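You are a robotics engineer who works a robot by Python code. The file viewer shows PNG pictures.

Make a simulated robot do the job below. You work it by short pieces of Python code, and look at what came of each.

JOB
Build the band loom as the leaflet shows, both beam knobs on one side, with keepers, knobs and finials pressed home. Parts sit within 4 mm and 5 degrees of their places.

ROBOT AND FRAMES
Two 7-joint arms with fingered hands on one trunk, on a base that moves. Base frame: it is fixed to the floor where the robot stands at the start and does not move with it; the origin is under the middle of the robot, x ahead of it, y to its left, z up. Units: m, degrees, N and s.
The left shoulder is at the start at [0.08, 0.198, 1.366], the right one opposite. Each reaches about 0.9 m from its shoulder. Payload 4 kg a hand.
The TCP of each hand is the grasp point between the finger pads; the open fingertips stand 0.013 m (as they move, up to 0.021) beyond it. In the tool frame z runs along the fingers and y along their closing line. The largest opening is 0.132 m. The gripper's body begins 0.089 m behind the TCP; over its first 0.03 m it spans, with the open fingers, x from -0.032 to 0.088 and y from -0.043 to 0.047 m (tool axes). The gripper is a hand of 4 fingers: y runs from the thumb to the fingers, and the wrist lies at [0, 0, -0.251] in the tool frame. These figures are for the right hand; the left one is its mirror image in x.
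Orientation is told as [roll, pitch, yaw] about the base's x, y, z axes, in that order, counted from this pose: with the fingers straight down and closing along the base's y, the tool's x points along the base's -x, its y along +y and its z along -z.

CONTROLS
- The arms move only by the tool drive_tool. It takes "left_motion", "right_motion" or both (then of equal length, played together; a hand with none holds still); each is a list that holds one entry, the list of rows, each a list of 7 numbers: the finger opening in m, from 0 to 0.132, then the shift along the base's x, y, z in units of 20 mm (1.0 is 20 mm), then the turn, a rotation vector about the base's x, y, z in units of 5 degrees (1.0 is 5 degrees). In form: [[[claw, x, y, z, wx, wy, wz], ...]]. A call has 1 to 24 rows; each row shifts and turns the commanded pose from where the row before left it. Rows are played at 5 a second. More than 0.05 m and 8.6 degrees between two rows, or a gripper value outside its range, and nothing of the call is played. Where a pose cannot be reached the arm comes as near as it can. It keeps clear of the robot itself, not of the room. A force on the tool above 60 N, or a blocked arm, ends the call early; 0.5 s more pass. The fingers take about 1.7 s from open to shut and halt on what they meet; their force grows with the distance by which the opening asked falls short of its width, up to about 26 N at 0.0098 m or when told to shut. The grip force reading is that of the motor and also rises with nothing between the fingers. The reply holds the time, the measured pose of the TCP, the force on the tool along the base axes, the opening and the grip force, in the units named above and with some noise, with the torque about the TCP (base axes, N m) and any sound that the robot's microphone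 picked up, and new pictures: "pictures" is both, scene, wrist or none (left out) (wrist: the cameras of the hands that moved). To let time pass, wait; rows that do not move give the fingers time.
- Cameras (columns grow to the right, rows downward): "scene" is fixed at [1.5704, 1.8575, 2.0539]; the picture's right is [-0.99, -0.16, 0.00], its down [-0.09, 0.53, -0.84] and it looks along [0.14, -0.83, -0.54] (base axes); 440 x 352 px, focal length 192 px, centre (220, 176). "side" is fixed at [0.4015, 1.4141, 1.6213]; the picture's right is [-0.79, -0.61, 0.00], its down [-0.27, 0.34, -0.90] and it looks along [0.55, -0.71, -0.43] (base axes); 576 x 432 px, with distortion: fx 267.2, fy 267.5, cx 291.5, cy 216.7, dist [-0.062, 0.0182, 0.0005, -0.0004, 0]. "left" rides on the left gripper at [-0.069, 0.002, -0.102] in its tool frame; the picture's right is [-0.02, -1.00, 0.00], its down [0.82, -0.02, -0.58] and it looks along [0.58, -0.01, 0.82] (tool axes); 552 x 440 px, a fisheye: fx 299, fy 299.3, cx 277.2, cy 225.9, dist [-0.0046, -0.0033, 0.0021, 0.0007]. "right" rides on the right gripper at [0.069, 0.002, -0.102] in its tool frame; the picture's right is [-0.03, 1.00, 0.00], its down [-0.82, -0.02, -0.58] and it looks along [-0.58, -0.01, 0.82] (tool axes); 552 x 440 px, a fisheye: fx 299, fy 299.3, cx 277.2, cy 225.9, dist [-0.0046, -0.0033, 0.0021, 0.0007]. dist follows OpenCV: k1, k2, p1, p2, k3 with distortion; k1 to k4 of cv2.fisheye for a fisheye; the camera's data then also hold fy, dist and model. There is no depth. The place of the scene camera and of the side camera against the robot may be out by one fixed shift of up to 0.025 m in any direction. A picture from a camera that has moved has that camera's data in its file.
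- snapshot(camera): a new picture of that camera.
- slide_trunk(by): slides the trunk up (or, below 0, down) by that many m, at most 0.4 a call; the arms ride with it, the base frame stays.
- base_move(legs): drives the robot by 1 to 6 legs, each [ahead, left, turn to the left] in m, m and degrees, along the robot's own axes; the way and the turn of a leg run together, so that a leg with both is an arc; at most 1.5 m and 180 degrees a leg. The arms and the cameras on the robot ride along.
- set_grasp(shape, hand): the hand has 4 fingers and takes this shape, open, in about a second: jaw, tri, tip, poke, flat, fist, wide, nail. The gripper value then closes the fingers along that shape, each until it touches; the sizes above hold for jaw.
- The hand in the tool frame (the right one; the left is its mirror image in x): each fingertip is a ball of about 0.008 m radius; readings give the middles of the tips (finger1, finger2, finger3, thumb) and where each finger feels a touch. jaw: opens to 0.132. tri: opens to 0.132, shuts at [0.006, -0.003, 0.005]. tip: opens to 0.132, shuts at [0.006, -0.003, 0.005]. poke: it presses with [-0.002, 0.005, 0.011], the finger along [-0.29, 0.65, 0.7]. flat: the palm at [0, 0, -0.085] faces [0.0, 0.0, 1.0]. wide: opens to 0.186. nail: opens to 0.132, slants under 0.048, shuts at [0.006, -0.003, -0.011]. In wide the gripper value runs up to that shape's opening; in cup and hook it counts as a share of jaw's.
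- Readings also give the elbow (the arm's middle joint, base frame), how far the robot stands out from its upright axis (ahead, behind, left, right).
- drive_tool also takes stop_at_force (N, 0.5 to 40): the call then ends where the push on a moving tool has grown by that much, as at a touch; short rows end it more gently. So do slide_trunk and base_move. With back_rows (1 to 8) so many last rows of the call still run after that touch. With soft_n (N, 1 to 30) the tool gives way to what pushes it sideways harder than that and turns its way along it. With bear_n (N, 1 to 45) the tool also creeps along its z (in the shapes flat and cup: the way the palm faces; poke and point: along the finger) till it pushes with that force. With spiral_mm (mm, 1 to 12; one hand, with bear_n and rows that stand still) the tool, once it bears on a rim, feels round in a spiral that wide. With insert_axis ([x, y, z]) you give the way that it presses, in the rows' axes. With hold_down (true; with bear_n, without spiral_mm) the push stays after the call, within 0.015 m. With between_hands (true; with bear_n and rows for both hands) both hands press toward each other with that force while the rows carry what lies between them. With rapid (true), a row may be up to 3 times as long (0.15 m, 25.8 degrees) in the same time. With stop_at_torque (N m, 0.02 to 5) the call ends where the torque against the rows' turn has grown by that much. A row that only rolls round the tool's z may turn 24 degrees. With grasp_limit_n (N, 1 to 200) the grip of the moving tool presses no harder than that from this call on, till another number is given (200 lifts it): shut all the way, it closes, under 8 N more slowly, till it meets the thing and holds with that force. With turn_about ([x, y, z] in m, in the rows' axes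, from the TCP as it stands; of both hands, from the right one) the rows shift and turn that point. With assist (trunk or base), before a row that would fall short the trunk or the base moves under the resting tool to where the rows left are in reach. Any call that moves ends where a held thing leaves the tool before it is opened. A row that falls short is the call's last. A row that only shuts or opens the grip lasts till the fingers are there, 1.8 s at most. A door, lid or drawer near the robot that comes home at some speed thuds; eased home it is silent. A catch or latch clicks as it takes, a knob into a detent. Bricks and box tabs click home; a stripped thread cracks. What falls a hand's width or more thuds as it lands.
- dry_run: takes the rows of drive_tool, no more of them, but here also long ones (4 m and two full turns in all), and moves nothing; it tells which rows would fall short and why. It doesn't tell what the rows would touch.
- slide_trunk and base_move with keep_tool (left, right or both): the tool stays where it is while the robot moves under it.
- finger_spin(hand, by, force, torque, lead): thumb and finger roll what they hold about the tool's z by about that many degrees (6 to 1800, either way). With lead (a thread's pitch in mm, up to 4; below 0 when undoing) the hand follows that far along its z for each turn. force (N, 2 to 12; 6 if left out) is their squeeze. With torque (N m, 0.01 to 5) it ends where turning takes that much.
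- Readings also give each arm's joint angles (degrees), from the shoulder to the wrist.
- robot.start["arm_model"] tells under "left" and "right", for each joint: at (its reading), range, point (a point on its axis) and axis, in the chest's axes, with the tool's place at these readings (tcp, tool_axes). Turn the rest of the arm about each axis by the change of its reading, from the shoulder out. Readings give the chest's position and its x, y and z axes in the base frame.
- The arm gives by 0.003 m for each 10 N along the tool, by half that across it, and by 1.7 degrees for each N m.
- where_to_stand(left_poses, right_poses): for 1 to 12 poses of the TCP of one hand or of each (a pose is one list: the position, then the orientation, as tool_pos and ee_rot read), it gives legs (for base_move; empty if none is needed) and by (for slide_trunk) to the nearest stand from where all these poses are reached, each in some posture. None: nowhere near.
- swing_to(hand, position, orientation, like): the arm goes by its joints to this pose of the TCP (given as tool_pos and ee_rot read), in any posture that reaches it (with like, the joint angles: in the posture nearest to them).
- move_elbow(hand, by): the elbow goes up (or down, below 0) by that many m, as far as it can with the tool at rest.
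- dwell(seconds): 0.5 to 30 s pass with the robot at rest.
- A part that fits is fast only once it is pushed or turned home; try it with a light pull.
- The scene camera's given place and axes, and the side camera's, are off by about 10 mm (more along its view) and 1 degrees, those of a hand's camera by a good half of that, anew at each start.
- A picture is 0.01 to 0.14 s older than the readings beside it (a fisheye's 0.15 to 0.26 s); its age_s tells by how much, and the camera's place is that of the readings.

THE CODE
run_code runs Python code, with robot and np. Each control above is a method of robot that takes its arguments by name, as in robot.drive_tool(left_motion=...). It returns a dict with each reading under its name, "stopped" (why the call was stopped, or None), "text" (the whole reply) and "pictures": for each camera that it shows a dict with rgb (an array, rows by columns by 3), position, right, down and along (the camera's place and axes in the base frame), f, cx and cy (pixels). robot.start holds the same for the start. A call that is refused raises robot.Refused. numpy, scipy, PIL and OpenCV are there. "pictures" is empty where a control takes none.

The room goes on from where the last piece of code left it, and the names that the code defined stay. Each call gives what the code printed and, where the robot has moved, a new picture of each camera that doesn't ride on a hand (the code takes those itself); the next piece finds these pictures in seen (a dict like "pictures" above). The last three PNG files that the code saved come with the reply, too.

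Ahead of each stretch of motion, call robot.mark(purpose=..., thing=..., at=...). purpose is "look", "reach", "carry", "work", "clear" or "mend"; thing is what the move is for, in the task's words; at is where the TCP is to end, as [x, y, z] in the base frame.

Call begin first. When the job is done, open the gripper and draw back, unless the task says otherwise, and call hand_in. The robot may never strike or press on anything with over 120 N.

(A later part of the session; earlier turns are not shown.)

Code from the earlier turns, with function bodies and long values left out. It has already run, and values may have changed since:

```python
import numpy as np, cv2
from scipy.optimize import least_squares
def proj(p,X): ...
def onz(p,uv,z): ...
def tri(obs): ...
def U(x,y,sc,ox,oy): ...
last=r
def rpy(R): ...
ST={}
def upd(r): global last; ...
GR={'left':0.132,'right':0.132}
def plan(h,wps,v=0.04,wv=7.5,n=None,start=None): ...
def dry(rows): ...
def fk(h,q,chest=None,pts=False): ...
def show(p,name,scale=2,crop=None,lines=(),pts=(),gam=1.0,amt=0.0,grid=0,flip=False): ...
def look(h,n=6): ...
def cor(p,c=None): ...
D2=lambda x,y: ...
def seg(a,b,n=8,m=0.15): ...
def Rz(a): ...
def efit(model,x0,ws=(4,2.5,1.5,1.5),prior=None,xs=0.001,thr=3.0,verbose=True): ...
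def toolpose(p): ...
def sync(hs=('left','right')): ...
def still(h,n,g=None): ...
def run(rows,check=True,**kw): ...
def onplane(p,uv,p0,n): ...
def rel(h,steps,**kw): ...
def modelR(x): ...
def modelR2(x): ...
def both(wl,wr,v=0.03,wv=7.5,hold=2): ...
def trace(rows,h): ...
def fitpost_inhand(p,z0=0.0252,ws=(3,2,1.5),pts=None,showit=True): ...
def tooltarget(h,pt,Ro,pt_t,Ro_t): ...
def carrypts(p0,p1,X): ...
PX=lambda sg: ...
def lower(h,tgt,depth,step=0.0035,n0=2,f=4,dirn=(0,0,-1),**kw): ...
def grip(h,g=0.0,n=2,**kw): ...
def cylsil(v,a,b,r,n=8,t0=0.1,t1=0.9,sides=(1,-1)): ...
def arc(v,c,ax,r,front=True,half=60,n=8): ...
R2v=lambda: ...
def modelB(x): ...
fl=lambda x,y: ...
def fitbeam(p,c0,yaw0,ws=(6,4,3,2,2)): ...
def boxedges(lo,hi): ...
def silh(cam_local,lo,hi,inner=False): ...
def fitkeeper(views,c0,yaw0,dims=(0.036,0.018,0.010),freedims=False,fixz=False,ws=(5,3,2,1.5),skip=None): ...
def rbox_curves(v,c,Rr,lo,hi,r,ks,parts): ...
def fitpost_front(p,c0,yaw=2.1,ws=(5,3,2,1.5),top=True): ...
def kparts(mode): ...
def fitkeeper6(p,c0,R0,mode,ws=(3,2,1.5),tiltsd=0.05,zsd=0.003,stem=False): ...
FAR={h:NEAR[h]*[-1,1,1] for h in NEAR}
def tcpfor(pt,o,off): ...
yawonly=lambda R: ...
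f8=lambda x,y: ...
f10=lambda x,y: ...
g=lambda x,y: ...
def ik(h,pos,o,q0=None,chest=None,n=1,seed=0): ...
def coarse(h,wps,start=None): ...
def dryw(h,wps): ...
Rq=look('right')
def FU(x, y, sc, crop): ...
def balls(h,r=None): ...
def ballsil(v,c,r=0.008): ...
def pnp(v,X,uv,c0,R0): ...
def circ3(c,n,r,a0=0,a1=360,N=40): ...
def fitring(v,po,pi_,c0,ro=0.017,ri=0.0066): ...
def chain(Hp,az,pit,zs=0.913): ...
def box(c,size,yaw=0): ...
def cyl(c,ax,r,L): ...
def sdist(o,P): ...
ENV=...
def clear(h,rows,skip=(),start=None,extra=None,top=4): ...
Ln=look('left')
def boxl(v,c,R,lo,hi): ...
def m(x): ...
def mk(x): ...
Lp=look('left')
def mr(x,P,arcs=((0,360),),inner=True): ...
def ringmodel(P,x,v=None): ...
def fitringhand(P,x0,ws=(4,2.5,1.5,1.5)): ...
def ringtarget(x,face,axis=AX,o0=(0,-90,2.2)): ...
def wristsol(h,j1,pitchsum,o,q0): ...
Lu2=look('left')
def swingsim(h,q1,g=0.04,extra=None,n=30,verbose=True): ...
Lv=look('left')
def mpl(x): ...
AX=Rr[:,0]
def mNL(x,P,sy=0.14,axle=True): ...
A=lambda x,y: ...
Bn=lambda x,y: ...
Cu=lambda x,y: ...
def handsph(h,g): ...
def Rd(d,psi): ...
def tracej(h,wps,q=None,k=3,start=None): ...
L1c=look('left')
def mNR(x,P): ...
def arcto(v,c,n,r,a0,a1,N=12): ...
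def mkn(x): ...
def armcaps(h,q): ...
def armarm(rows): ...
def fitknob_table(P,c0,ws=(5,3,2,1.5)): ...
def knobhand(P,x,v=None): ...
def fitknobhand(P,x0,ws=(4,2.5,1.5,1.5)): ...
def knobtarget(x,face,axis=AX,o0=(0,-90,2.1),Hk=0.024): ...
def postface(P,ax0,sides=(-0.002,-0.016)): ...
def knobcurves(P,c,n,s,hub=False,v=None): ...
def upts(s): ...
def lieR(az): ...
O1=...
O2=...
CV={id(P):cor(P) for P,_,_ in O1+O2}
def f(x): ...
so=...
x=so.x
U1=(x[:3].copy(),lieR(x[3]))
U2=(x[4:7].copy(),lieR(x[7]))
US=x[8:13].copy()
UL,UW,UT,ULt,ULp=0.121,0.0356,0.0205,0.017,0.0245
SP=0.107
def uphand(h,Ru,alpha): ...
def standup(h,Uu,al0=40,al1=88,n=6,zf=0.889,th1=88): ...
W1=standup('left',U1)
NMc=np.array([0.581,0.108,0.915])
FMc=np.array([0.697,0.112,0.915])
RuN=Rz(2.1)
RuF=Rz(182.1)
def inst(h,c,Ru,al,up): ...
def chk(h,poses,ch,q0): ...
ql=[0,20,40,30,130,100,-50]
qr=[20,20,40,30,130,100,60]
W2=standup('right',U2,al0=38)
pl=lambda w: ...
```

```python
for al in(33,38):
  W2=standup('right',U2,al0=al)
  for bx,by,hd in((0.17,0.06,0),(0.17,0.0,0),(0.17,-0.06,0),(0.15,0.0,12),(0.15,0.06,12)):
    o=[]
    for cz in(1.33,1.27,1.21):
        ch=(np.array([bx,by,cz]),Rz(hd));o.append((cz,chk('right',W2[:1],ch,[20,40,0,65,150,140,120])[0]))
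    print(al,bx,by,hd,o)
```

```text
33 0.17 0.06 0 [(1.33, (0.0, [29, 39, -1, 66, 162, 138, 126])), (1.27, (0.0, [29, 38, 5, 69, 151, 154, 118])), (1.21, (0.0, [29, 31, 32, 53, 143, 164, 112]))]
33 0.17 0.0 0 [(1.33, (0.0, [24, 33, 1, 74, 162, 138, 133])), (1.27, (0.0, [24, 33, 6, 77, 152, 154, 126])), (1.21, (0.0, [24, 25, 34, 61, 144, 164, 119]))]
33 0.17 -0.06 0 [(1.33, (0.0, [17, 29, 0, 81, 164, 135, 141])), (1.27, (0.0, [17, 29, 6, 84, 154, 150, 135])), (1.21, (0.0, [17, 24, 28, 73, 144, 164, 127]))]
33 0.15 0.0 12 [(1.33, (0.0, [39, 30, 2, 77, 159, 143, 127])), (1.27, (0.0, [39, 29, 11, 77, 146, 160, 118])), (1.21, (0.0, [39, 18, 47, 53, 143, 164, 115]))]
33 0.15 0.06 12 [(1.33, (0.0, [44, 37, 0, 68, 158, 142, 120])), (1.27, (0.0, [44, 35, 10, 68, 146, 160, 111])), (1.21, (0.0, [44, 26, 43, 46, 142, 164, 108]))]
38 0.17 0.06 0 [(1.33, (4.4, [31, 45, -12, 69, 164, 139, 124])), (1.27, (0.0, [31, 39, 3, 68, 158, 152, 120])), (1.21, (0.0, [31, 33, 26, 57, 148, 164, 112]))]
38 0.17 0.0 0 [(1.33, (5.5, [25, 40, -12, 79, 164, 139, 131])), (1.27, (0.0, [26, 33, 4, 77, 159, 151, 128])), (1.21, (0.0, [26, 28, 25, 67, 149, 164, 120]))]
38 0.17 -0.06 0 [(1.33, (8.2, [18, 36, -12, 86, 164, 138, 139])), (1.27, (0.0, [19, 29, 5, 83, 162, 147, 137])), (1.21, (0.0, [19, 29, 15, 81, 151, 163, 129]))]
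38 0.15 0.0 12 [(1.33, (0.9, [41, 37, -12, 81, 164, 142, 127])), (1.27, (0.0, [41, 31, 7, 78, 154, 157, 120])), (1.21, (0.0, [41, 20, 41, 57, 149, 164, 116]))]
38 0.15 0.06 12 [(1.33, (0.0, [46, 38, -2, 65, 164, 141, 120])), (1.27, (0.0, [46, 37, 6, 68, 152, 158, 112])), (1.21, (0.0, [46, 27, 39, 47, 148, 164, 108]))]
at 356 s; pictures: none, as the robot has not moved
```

```python
ENV['knL']=cyl([0.552,0.2463,0.9715],AX,0.0195,0.026)
ENV['heddle']=box([0.626,-0.312,0.93],[0.125,0.03,0.09],2);ENV['rimright']=box([0.68,-0.372,0.90],[0.4,0.008,0.031],1);ENV['rimfar']=box([0.845,0.11,0.90],[0.008,0.95,0.031],2.1)
ENV['up1']=('b',U1[0]+U1[1][:,2]*UL/2,np.array([UT,UW,UL])/2,U1[1]);ENV['up2']=('b',U2[0]+U2[1][:,2]*UL/2,np.array([UT,UW,UL])/2,U2[1])
ENV['bar']=box([0.69,0.427,0.898],[0.03,0.15,0.018],2)
W1=standup('left',U1,al0=38);W2=standup('right',U2,al0=35)
shift=np.array([0.147,-0.025,-0.115])
pRp=W2[0][0]+[-0.005,-0.015,0.06]-shift;pLp=W1[0][0]+[-0.01,0.02,0.09]-shift;print(pRp,pLp)
p0=ST['left']['p'];R0_=ST['left']['R'];GR['left']=0.054
wl=[(p0-AX*0.036+[0,0,0.003],R0_,0.054),([0.505,0.305,1.0],Rd([.86,.36,-.36],15),0.054),([0.55,0.39,1.06],Rd([.5,.52,-.7],50),0.054),(pLp,W1[0][1],0.054)]
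q0=ST['right']['p']
wr=[(q0+[-0.002,0,0.05],Rd([0.24,0.05,-0.96],97),0.015),([0.65,0.04,1.07],Rd([0.2,0.05,-.97],65),0.03),([0.645,-0.12,1.10],Rd([0.2,0.2,-.96],-15),0.05),(pRp+[0.01,0.05,0.005],Rd([0.2,0.45,-.87],-80),0.054),(pRp,W2[0][1],0.054)]
rows=both(wl,wr,v=0.036,wv=8,hold=0);print(len(rows['left']));clear('left',rows['left']);clear('right',rows['right']);armarm(rows);print(dry(rows)[:700])
```

```text
[ 0.6096 -0.2637  1.0897] [0.6079 0.4699 1.1203]
33
   clear knL 6.5 mm row 0 [-0.018, 0.035, 0.005]
   clear plate 14.8 mm row 0 [0.018, 0.035, 0.005]
   clear NL 20.1 mm row 0 [0.018, 0.035, 0.005]
   clear axL 20.6 mm row 0 [-0.018, 0.035, 0.005]
   clear plate 10.6 mm row 0 [0.018, 0.015, 0.005]
   clear NR 35.7 mm row 0 [0.076, 0.035, -0.101]
   clear floor 37.1 mm row 0 [0.018, 0.015, 0.005]
   clear beamR 53.9 mm row 0 [0.076, 0.035, -0.101]
arm-arm mm [83, 102, 151, 172, 203, 207, 218, 235, 261, 291, 297, 298, 302, 308, 315, 325, 329]
every row is in reach
at 356 s; pictures: scene, side
```

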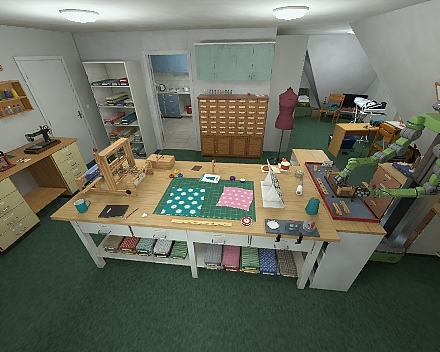

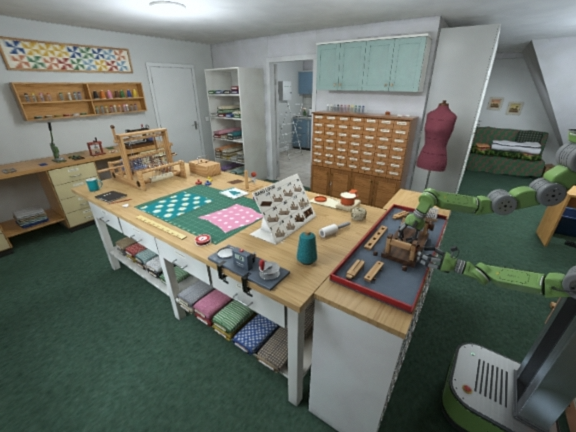

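```python
robot.mark(purpose="clear",thing="second knob",at=wl[0][0].tolist())
r=run({'left':[[0.054,-0.08,0,0,0,0,0]]+still('left',2,0.054)},check=False)
robot.mark(purpose="reach",thing="grooved uprights",at=W2[0][0].tolist())
rows=both(wl,wr,v=0.036,wv=8,hold=0)
r=run(rows);print(r['left_elbow'],r['right_elbow'],r['chest position'])
def armenv(h,q=None,chest=None,top=2):
    q=np.array(last[h+'_joint angles']) if q is None else q;P=fk(h,q,chest,pts=True);S=np.concatenate([np.c_[np.linspace(P[a],P[b],12),np.full(12,r_)] for a,b,r_ in((2,3,0.06),(3,5,0.055),(5,6,0.055))])
    print(h,'arm',sorted([(round(1000*(sdist(o,S[:,:3])-S[:,3]).min()),n) for n,o in ENV.items()])[:top])
c_=np.array(last['chest position'])
for h in ST: armenv(h,chest=(c_+shift,np.eye(3)))
```

```text
t 357.6 stopped: None
  left p [0.5452, 0.2471, 0.9492] rot [175.8, -89.3, -173.9] F [-1.0, -1.1, 0.3] T [0.0, 0.0, -0.01] w 0.0546 gf 0.1 j [-16.8, -21.9, 7.2, 84.9, 35.6, 31.7, 41.3]
  > left_mean force: [-0.38, 0.19, 0.24]
  > right_mean force: [-2.3, -2.63, 16.39]
  > right_touch: [[0.018, 0.0127, 0.0146], [-0.018, 0.0126, 0.0148], -, -]
  > left joints allow a turn about the tool's z of: [220.0, -130.0]
  > stops so far: 1
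  cam-tool left [0.5452 0.2469 0.9522] [-179.03  -89.27 -179.07]
t 366.4 stopped: None
  left p [0.606, 0.4682, 1.1168] rot [0.1, -38.0, 92.0] F [-0.1, -0.3, -0.8] T [-0.01, 0.0, 0.02] w 0.0546 gf 0.0 j [1.9, 15.6, 56.0, 41.2, 87.3, 137.9, -66.9]
  right p [0.6113, -0.2656, 1.0799] rot [0.2, 35.2, -108.2] F [0.1, 0.6, -0.1] T [-0.01, 0.02, -0.01] w 0.0532 gf 0.0 j [33.3, 32.4, 27.7, 49.7, 154.1, 152.4, 115.9]
  > left joints allow a turn about the tool's z of: [120.0, -260.0]
  > right joints allow a turn about the tool's z of: [60.0, -290.0]
  > stops so far: 1
  cam-tool left [0.6055 0.4707 1.1191] [  0.15 -38.04  92.1 ]
  cam-tool right [ 0.6085 -0.2648  1.0809] [   0.05   35.18 -108.31]
[0.3138, 0.3037, 1.2313] [0.3135, -0.2377, 1.2167] [0.0242, 0.0982, 1.4115]
left arm [(81, 'NL'), (88, 'knL')]
right arm [(95, 'heddle'), (145, 'rimright')]
at 366 s; pictures: scene, side
```

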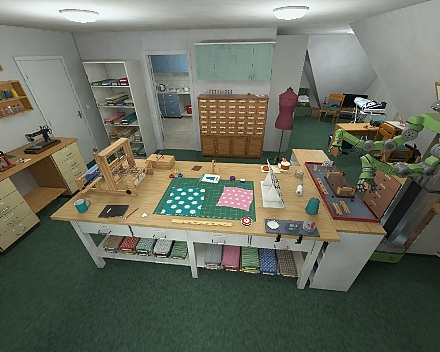

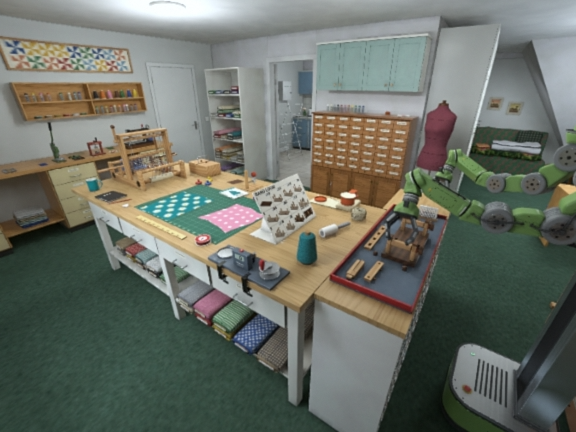

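```python
print([l for l in last['text'].split('\n') if 'robot x' in l or 'chest' in l or 'trunk' in l])
R3a=look('right');show(R3a,'a.png',2,amt=0.6)
L4a=look('left');show(L4a,'b.png',2,amt=0.6,flip=True)
show(L1c,'c.png',7,crop=(460,165,552,310),amt=0.6)
```

```text
['trunk travel left (down, up): [-0.822, 0.018]', 'robot x, y, heading: [0.0181, 0.1004, 0.3]', 'chest position: [0.0242, 0.0982, 1.4115]', 'chest axes: [[1.0, 0.0018, -0.0033], [-0.0018, 1.0, 0.0008], [0.0033, -0.0008, 1.0]]']
at 366 s; pictures: a.png, b.png, c.png
```

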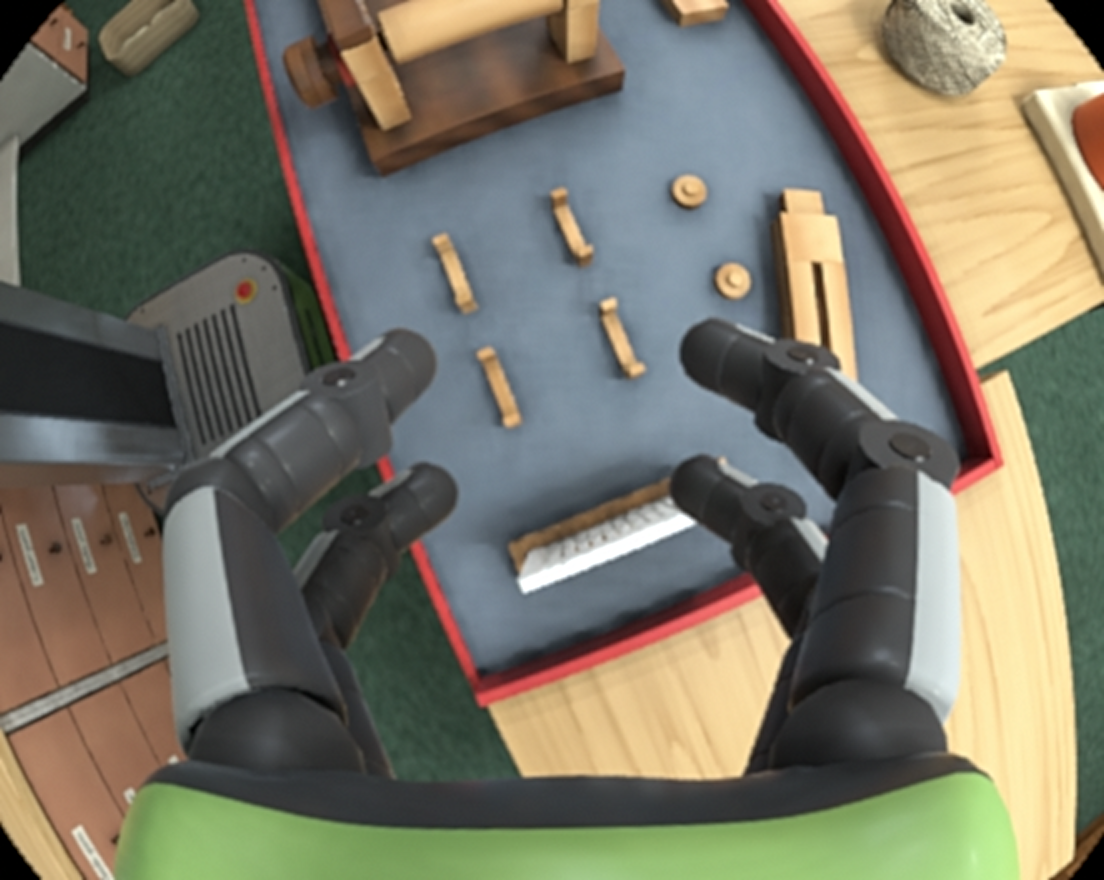

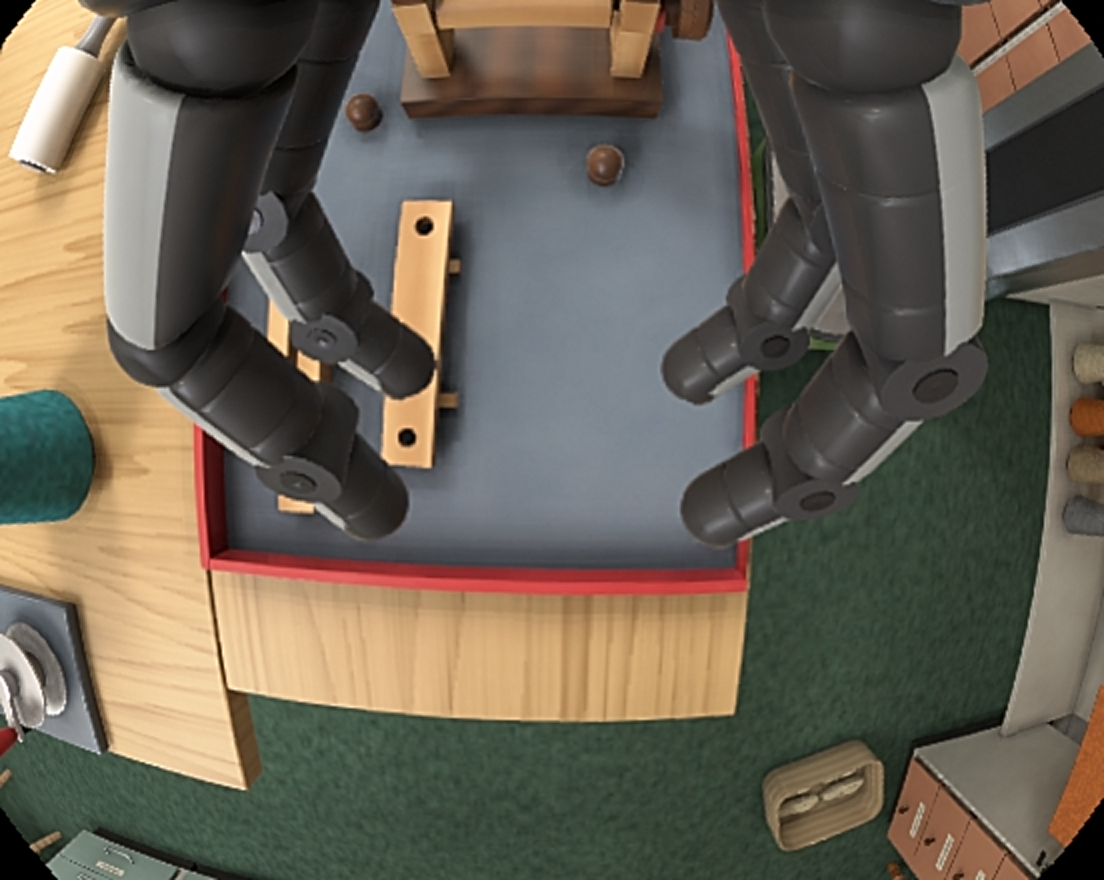

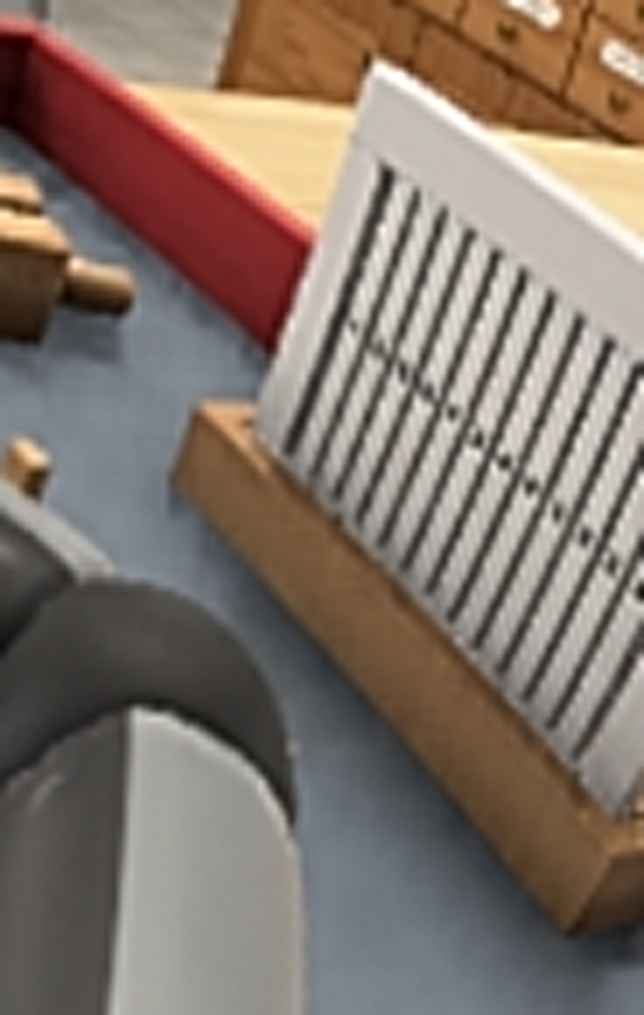

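```python
show(Rq,'a.png',10,crop=(105,0,195,85),flip=True,amt=0.8)
show(R3a,'b.png',9,crop=(245,225,365,305),amt=0.8)
t=tri([(cor(L1c),U(378,66,7,460,165)),(cor(Rq),fl(858,743))]);print(t)
print(onz(cor(R3a),np.array([D2(521,586),D2(690,518)]),t[0][2]))
```

```text
(array([ 0.68  , -0.3028,  0.9768]), [array([-0.5, -0.1]), array([-0.5, -0.5])])
[[ 0.574  -0.3108  0.9768]
 [ 0.6478 -0.3082  0.9768]]
at 366 s; pictures: a.png, b.png
```

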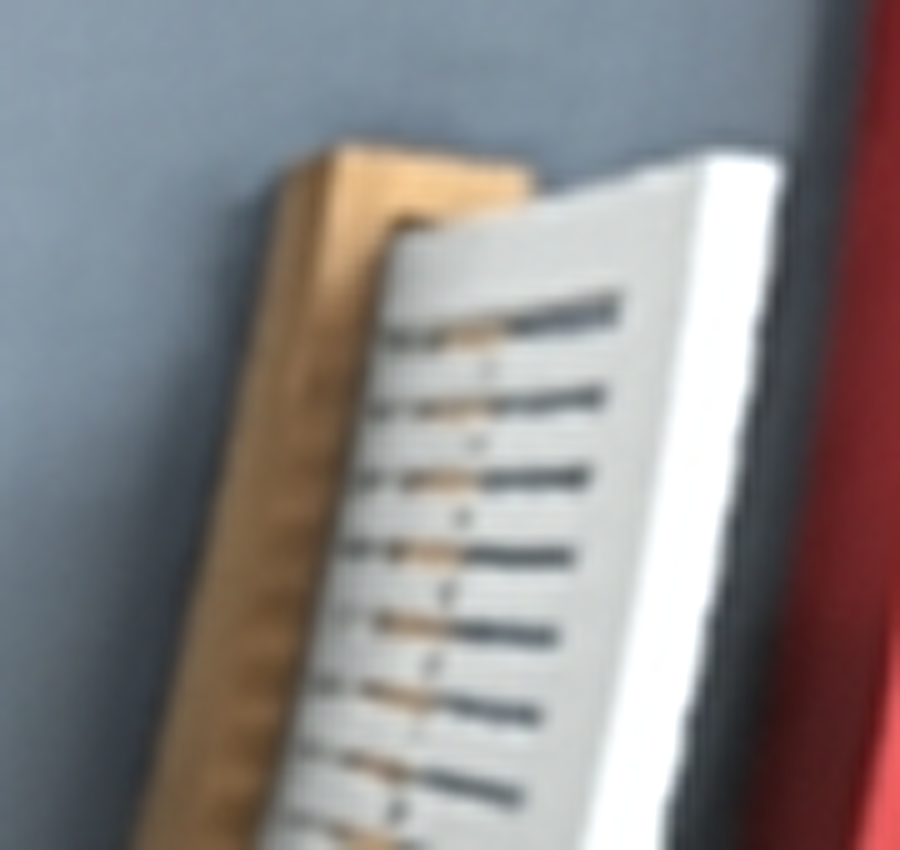

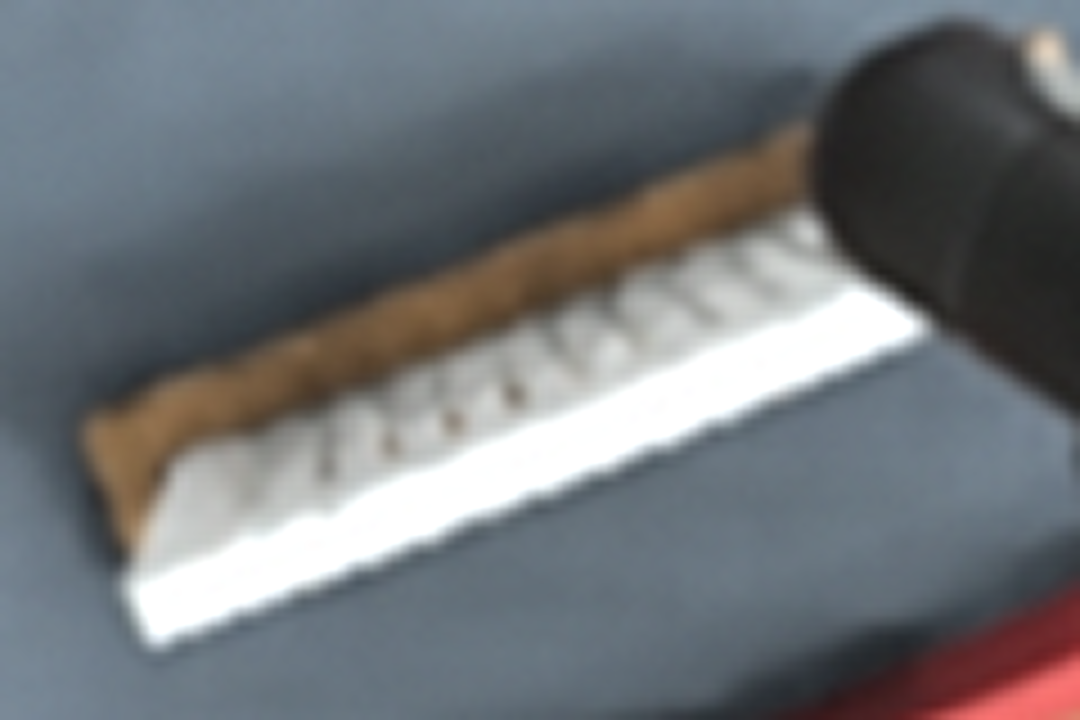

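```python
vr=cor(R3a);tp_,Rt=toolpose(R3a)
def ontool(v,tp_,Rt,uv,x): return (onplane(v,np.array(uv),tp_+Rt[:,0]*x,Rt[:,0])-tp_)@Rt
print('outer',ontool(vr,tp_,Rt,[D2(*a) for a in[(720,320),(800,340),(870,398),(940,450),(960,490),(960,600),(957,690),(935,740)]],0.018).round(4))
print('outer2',ontool(vr,tp_,Rt,[D2(*a) for a in[(395,330),(310,385),(230,440),(172,490),(163,550),(168,650),(178,720)]],0.018).round(4))
print('discs',ontool(vr,tp_,Rt,[D2(802,355),D2(910,445),D2(340,378)],0.028).round(4))
print(last['right_fingertips'])
```

```text
outer [[ 0.018   0.0416  0.0278]
 [ 0.018   0.0594  0.0158]
 [ 0.018   0.065  -0.0131]
 [ 0.018   0.0717 -0.0326]
 [ 0.018   0.069  -0.0447]
 [ 0.018   0.0548 -0.0683]
 [ 0.018   0.0471 -0.0821]
 [ 0.018   0.0411 -0.0879]]
outer2 [[ 0.018  -0.0418  0.0276]
 [ 0.018  -0.0551 -0.0009]
 [ 0.018  -0.0655 -0.0225]
 [ 0.018  -0.0709 -0.0387]
 [ 0.018  -0.0636 -0.0545]
 [ 0.018  -0.0521 -0.0736]
 [ 0.018  -0.0456 -0.0838]]
discs [[ 0.028   0.0467 -0.014 ]
 [ 0.028   0.0541 -0.0451]
 [ 0.028  -0.0397 -0.0186]]
[[0.0181, 0.0334, 0.0058], [-0.0177, 0.0345, 0.005], [-0.0186, -0.035, 0.0053], [0.0179, -0.0355, 0.0046]]
at 366 s; pictures: none, as the robot has not moved
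```

```python
def _hs(h,g):
    hh=max(g,0)/2+0.008;S=[]
    for sx in(-0.018,0.018):
        for sy in(-1,1):
            kn=min(0.037+0.62*hh,0.071)
            P=[(hh,0.0047,0.0088),(hh+(0.014 if hh<0.05 else 0.004),-0.013,0.010),(kn,-0.041,0.0128),(0.031,-0.092,0.016)]
            for a,b in zip(P[:-1],P[1:]):
                for t in np.linspace(0,1,4):
                    q=np.array(a)*(1-t)+np.array(b)*t;S.append([sx,sy*q[0],q[1],q[2]])
    m=1 if h=='right' else -1
    for x in np.linspace(-0.020,0.076,7):
        for y in(-0.035,0,0.035):
            for z in(-0.101,-0.125): S.append([m*x,y,z,0.013])
    for z in np.linspace(-0.15,-0.25,5): S.append([0,0,z,0.05])
    return np.array(S)
ENV['heddle']=box([0.627,-0.3075,0.933],[0.107,0.008,0.088],3);ENV['holder']=box([0.627,-0.3075,0.898],[0.125,0.024,0.02],3)
clear('right',[[0.054,0.147/0.02,-0.022/0.02,0,0,0,0],[0.054,0,0,-0.06/0.02,0,0,0],[0.054,0,0,-0.06/0.02,0,0,0]])
r=robot.base_move(legs=[[0.147,-0.022,0]]);upd(r);print(r['stopped'])
r=robot.slide_trunk(by=-0.115);upd(r);sync();print(r['stopped'],ST['right']['p'],ST['left']['p'],r['chest position'],[l for l in r['text'].split('\n') if 'robot x' in l])
R3b=look('right');vr=cor(R3b)
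def upedges(v,c,Ru):
    f=lambda l:l@Ru.T+c
    return boxl(v,c,Ru,[-UT/2,-UW/2,0],[UT/2,UW/2,UL])+boxl(v,c,Ru,[-.006,-.012,-ULt],[.006,.012,0])+[proj(v,f(seg([0,0,UL],[0,0,UL+ULp],4,0)))]
show(R3b,'a.png',2,amt=0.6,lines=upedges(vr,*U2))
```

```text
clear heddle -2.7 mm row 2 [-0.018, -0.059, -0.041]
   clear up2 30.1 mm row 2 [-0.018, 0.035, 0.005]
   clear holder 40.2 mm row 2 [-0.018, -0.035, 0.005]
   clear floor 49.9 mm row 2 [-0.018, -0.035, 0.005]
None
None [ 0.7533 -0.2858  0.9665] [0.7504 0.4488 1.0045] [0.1657, 0.0767, 1.2977] ['robot x, y, heading: [0.1646, 0.0752, 0.3]']
at 371 s; pictures: scene, side, a.png
```

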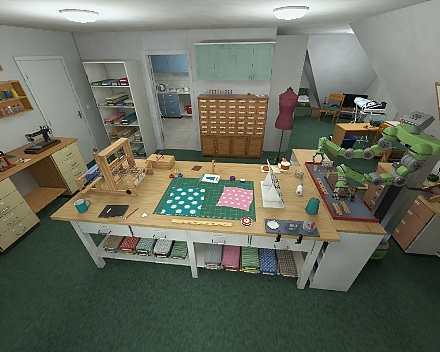

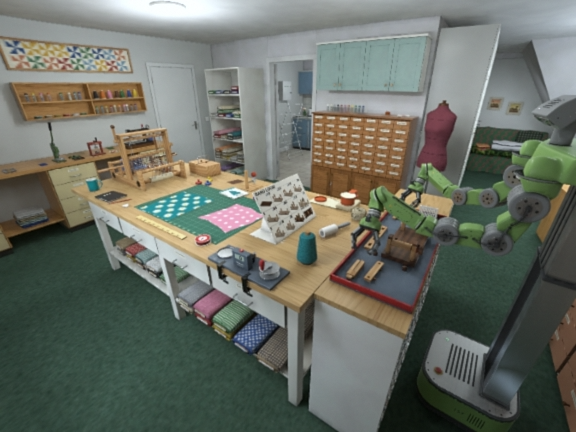

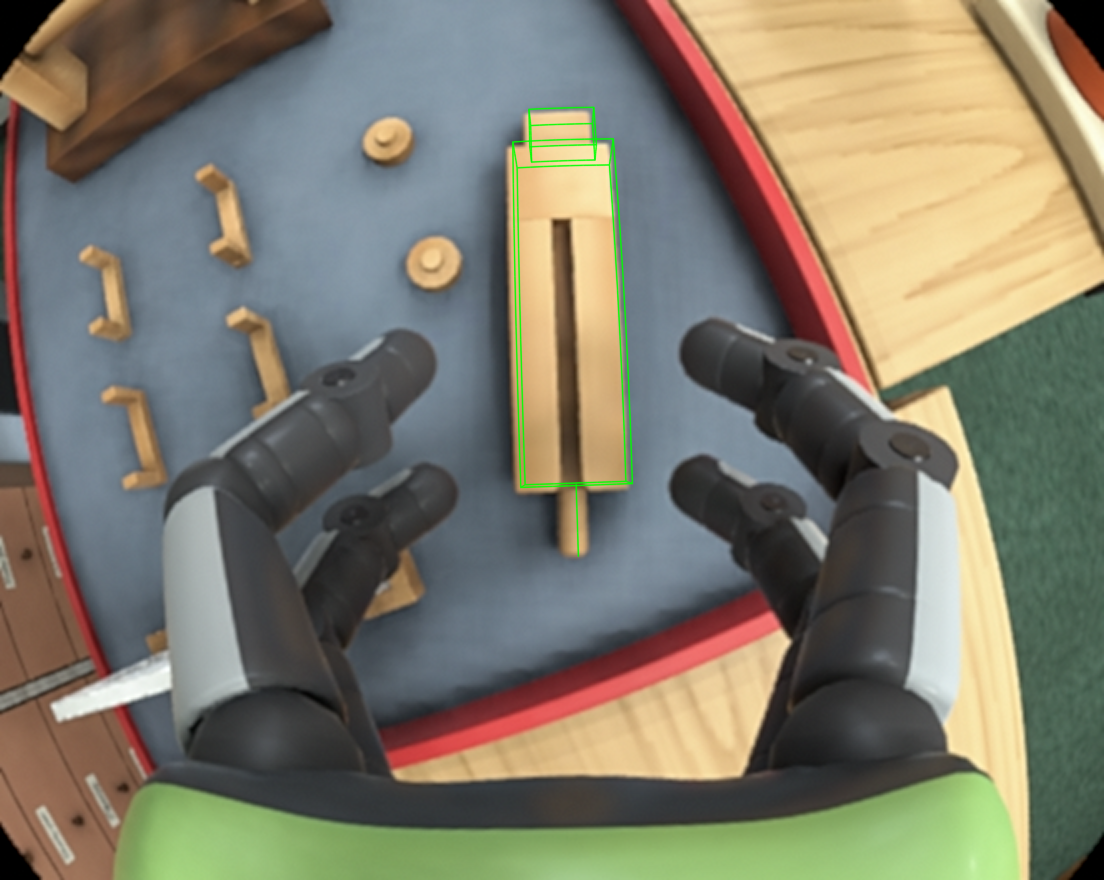

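```python
print(last['right_force'],last.get('right_touch'),last['right_elbow'],last['left_elbow'])
print(onz(vr,np.array([D2(56,713),D2(160,668)]),0.9768))
clear('right',still('right',1,0.054))
def upfit(P,U0,ws=(4,2.5,1.5),fixz=True,smax=0.118):
    vv=cor(P);c0,R0=U0
    def m(x):
        Ru=Rz(np.degrees(x[3]))@R0;f=lambda l:l@Ru.T+x[:3]
        ls=[seg([UT/2,a*UW/2,0.003],[UT/2,a*UW/2,smax],16,0) for a in(-1,1)]+[seg([UT/2,a*0.0034,0.033],[UT/2,a*0.0034,0.112],10,0) for a in(-1,1)]+[seg([UT/2,a*0.016,UL],[UT/2,a*0.008,UL],4,0) for a in(-1,1)]+[seg([.006,-.01,-ULt],[.006,.01,-ULt],5,0),seg([UT/2,-.002,0.0293],[UT/2,.002,0.0293],3,0)]
        return [(P,proj(vv,f(l))) for l in ls]
    x=efit(m,np.r_[c0,0],ws=ws,prior=lambda x:[(x[2]-c0[2])/0.001*0.5]);print('upright',x[:3],np.degrees(x[3]).round(2),efit.sd[:3]*1000);return (x[:3],Rz(np.degrees(x[3]))@R0),m(x)
U2n,ls=upfit(R3b,(U2[0]+[-0.002,0,0],U2[1]))
show(R3b,'a.png',5,crop=(200,40,370,290),amt=0.6,lines=[l for p,l in ls])
```

```text
[0.8, -0.6, 0.3] None [0.4543, -0.261, 1.1049] [0.4607, 0.2848, 1.1176]
[[ 0.5789 -0.3109  0.9768]
 [ 0.6352 -0.3055  0.9768]]
   clear heddle -0.6 mm row 0 [-0.018, -0.055, -0.032]
   clear up2 34.6 mm row 0 [-0.018, 0.035, 0.005]
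   clear holder 43.7 mm row 0 [-0.018, -0.035, 0.005]
   clear floor 55.5 mm row 0 [-0.018, -0.035, 0.005]
n 69 of 68 med res 0.16 rms 0.26
upright [ 0.7885 -0.1845  0.9008] 0.16 [0.1252 0.1142 0.3074]
at 371 s; pictures: a.png
```

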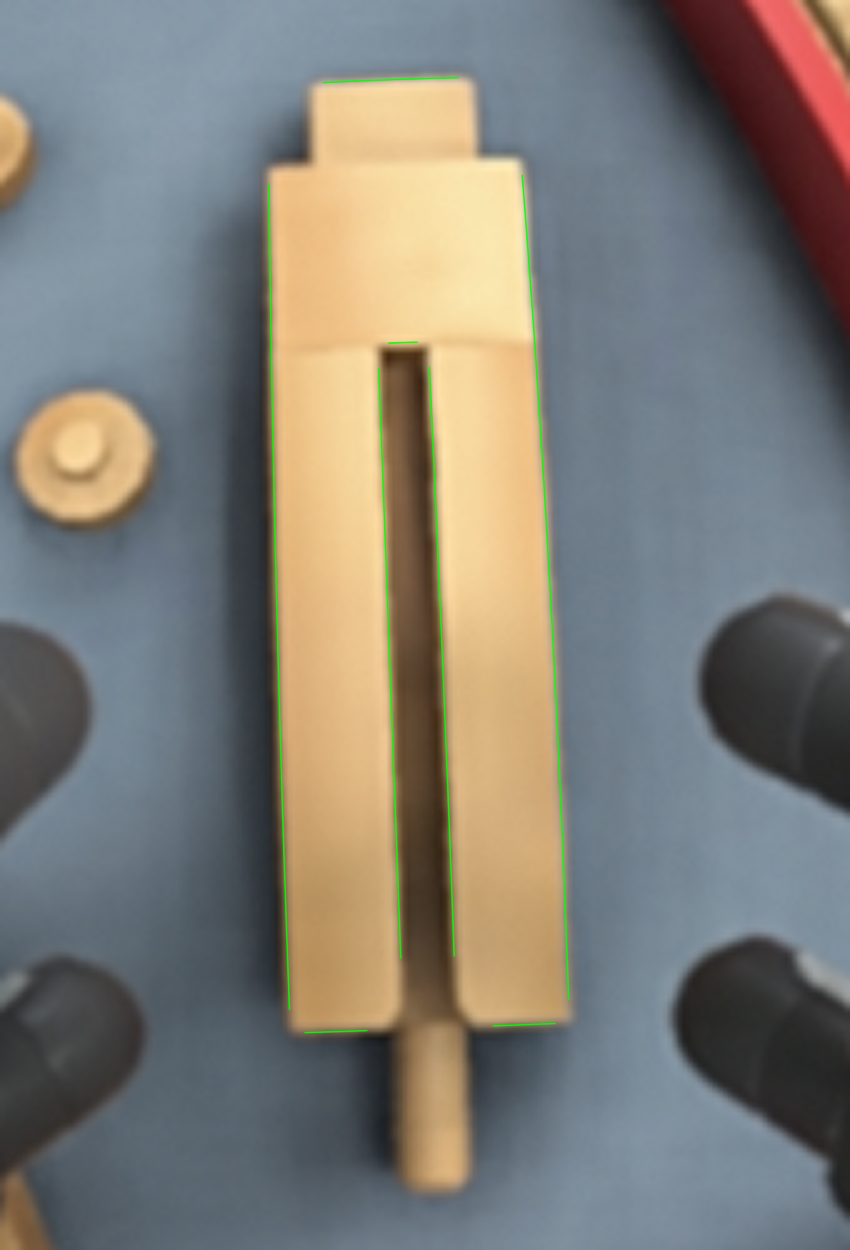

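```python
SP=0.104;U2=U2n;ENV['up2']=('b',U2[0]+U2[1][:,2]*UL/2,np.array([UT,UW,UL])/2,U2[1])
zf2=U2[0][2]-UT/2-0.0005;print(zf2)
W2=standup('right',U2,al0=35,zf=zf2);pk=W2[0][0]+[0,0,0.0005];print(pk)
rows=plan('right',[(pk+[0.002,0.002,0.036],W2[0][1],0.047),(pk+[0.001,0,0.012],W2[0][1],0.046),(pk,W2[0][1],0.046)],v=0.012)
clear('right',rows,top=5);print(dry({'right':rows}))
print(dry({'right':coarse('right',[(pk,W2[0][1])]+W2[1:]+[(W2[-1][0]+[0,0,0.03],W2[-1][1])])})[:500])
rows2=plan('right',[(w[0],w[1],0.03) for w in W2[1:]],start=(pk,W2[0][1],0.03),v=0.015,wv=5);clear('right',rows2,start=(pk,W2[0][1]),skip=('up2',))
```

```text
0.8900343631524359
[ 0.7605 -0.2721  0.9162]
   clear heddle 0.7 mm row 0 [-0.018, -0.058, -0.041]
   clear up2 3.7 mm row 5 [-0.018, -0.031, 0.005]
   clear floor 5.2 mm row 6 [-0.018, -0.031, 0.005]
   clear holder 14.0 mm row 6 [-0.018, -0.049, -0.022]
   clear rimright 34.0 mm row 6 [-0.018, 0.056, -0.041]
every row is in reach
every row is in reach
   clear heddle 9.3 mm row 0 [-0.018, -0.051, -0.041]
   clear floor 9.4 mm row 0 [-0.018, -0.023, 0.005]
   clear holder 21.5 mm row 0 [-0.018, -0.042, -0.022]
   clear rimright 38.9 mm row 0 [-0.018, 0.051, -0.041]
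at 371 s; pictures: scene, side
```

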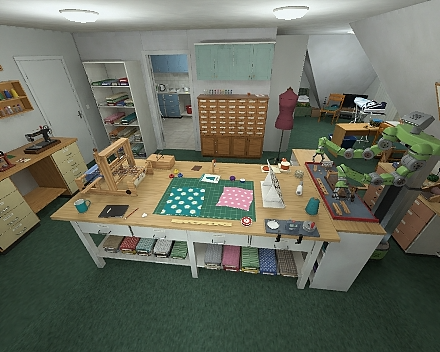

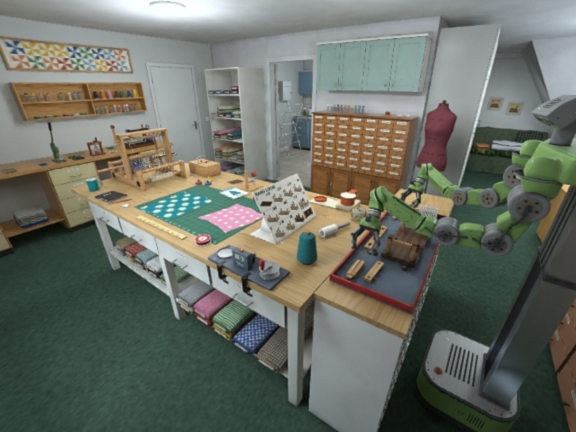

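```python
robot.mark(purpose="reach",thing="grooved upright",at=pk.tolist())
r=run({'right':rows+still('right',2,0.046)},check=False,stop_at_force=4)
B=balls('right');print(B,r.get('right_touch'))
R3c=look('right');vr=cor(R3c);U2m,ls=upfit(R3c,U2,smax=0.118)
print('balls in upright frame',((B-U2m[0])@U2m[1]).round(4))
show(R3c,'a.png',4,crop=(160,20,400,320),amt=0.6,lines=[l for p,l in ls]+[ballsil(vr,c) for c in B])
```

```text
t 373.5 stopped: None
  right p [0.7626, -0.2719, 0.9154] rot [0.0, 35.3, -107.6] F [0.2, 0.4, -0.6] T [-0.02, 0.0, -0.01] w 0.0474 gf 0.0 j [31.7, 33.8, 18.9, 51.0, 162.4, 140.2, 122.6]
  > left_mean force: [-0.32, 0.61, -0.02]
  > right_mean force: [0.1, 0.01, -0.29]
  > right joints allow a turn about the tool's z of: [50.0, -290.0]
  > stops so far: 1
  cam-tool right [ 0.7617 -0.2716  0.9154] [  -0.12   35.23 -107.8 ]
[[ 0.7967 -0.2639  0.9218]
 [ 0.7877 -0.2924  0.9006]
 [ 0.7284 -0.274   0.9008]
 [ 0.7361 -0.2446  0.922 ]] None
n 69 of 68 med res 0.16 rms 0.26
upright [ 0.7902 -0.1847  0.8995] -0.01 [0.0897 0.0846 0.1982]
balls in upright frame [[ 0.0223 -0.0304  0.0734]
 [ 0.0011 -0.0305  0.1033]
 [ 0.0013  0.0316  0.1039]
 [ 0.0225  0.0332  0.0735]]
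at 374 s; pictures: scene, side, a.png
```

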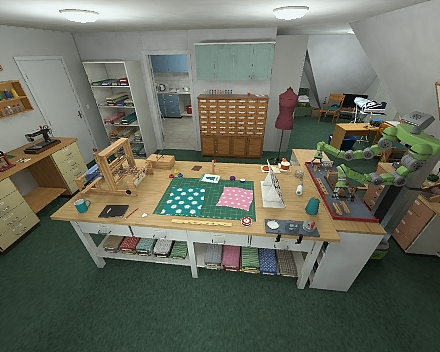

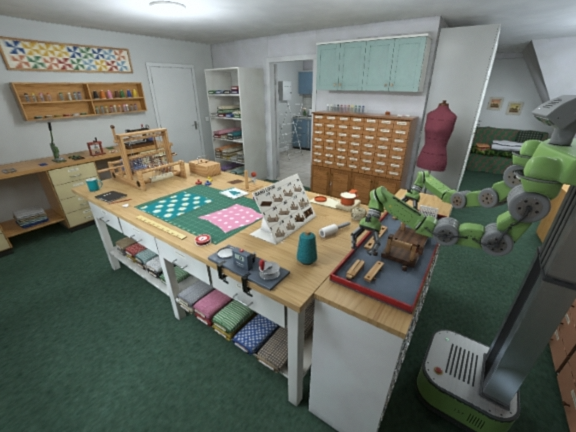

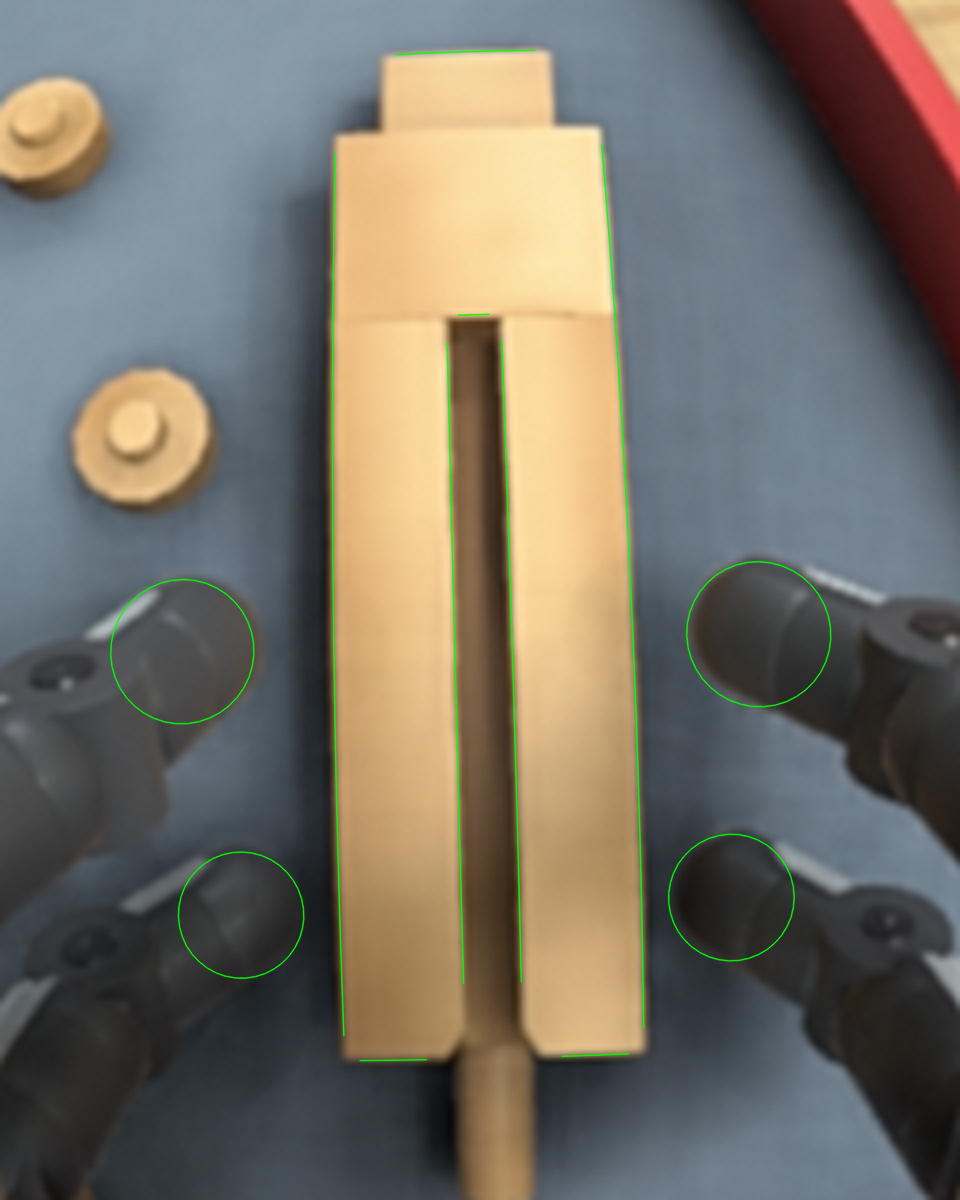

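```python
def squeeze(h,lim,n=6):
    r=run({h:still(h,1+n,0.0)},check=False,grasp_limit_n=lim)
    for k in range(2):
        if r[h+'_grip_force']<0.75*lim: r=run({h:still(h,5,0.0)},check=False)
    print(r[h+'_fingertips'],r.get(h+'_touch'));return r
r=squeeze('right',8)
R3d=look('right');vr=cor(R3d);U2m,ls=upfit(R3d,U2m,smax=0.05);B=balls('right')
print('balls in upright frame',((B-U2m[0])@U2m[1]).round(4))
show(R3d,'a.png',4,crop=(160,20,400,320),amt=0.6,lines=[l for p,l in ls])
```

```text
t 379.9 stopped: None
  right p [0.7626, -0.2719, 0.9154] rot [0.0, 35.3, -107.6] F [0.9, -0.1, -1.2] T [0.0, -0.01, 0.01] w 0.0102 gf 8.1 j [31.7, 33.7, 18.9, 51.1, 162.4, 140.2, 122.6]
  > left_mean force: [-0.04, -0.03, 0.1]
  > right_mean force: [0.04, 0.03, -0.26]
  > right_touch: [-, [-0.0181, 0.0177, 0.0052], [-0.018, -0.0194, 0.0048], -]
  > right joints allow a turn about the tool's z of: [50.0, -290.0]
  > stops so far: 1
  cam-tool right [ 0.7617 -0.2715  0.9154] [  -0.1    35.22 -107.79]
[[0.0177, 0.0033, 0.0051], [-0.0182, 0.0233, 0.0054], [-0.0176, -0.024, 0.0045], [0.0179, -0.008, 0.0044]] [None, [-0.0181, 0.0177, 0.0052], [-0.018, -0.0194, 0.0048], None]
n 68 of 68 med res 0.13 rms 0.37
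upright [ 0.79   -0.1843  0.8997] -0.3 [0.0755 0.0844 0.187 ]
balls in upright frame [[ 0.0218 -0.0034  0.0743]
 [ 0.0008 -0.0235  0.1034]
 [ 0.002   0.0238  0.1037]
 [ 0.0225  0.0079  0.0746]]
at 381 s; pictures: scene, side, a.png
```

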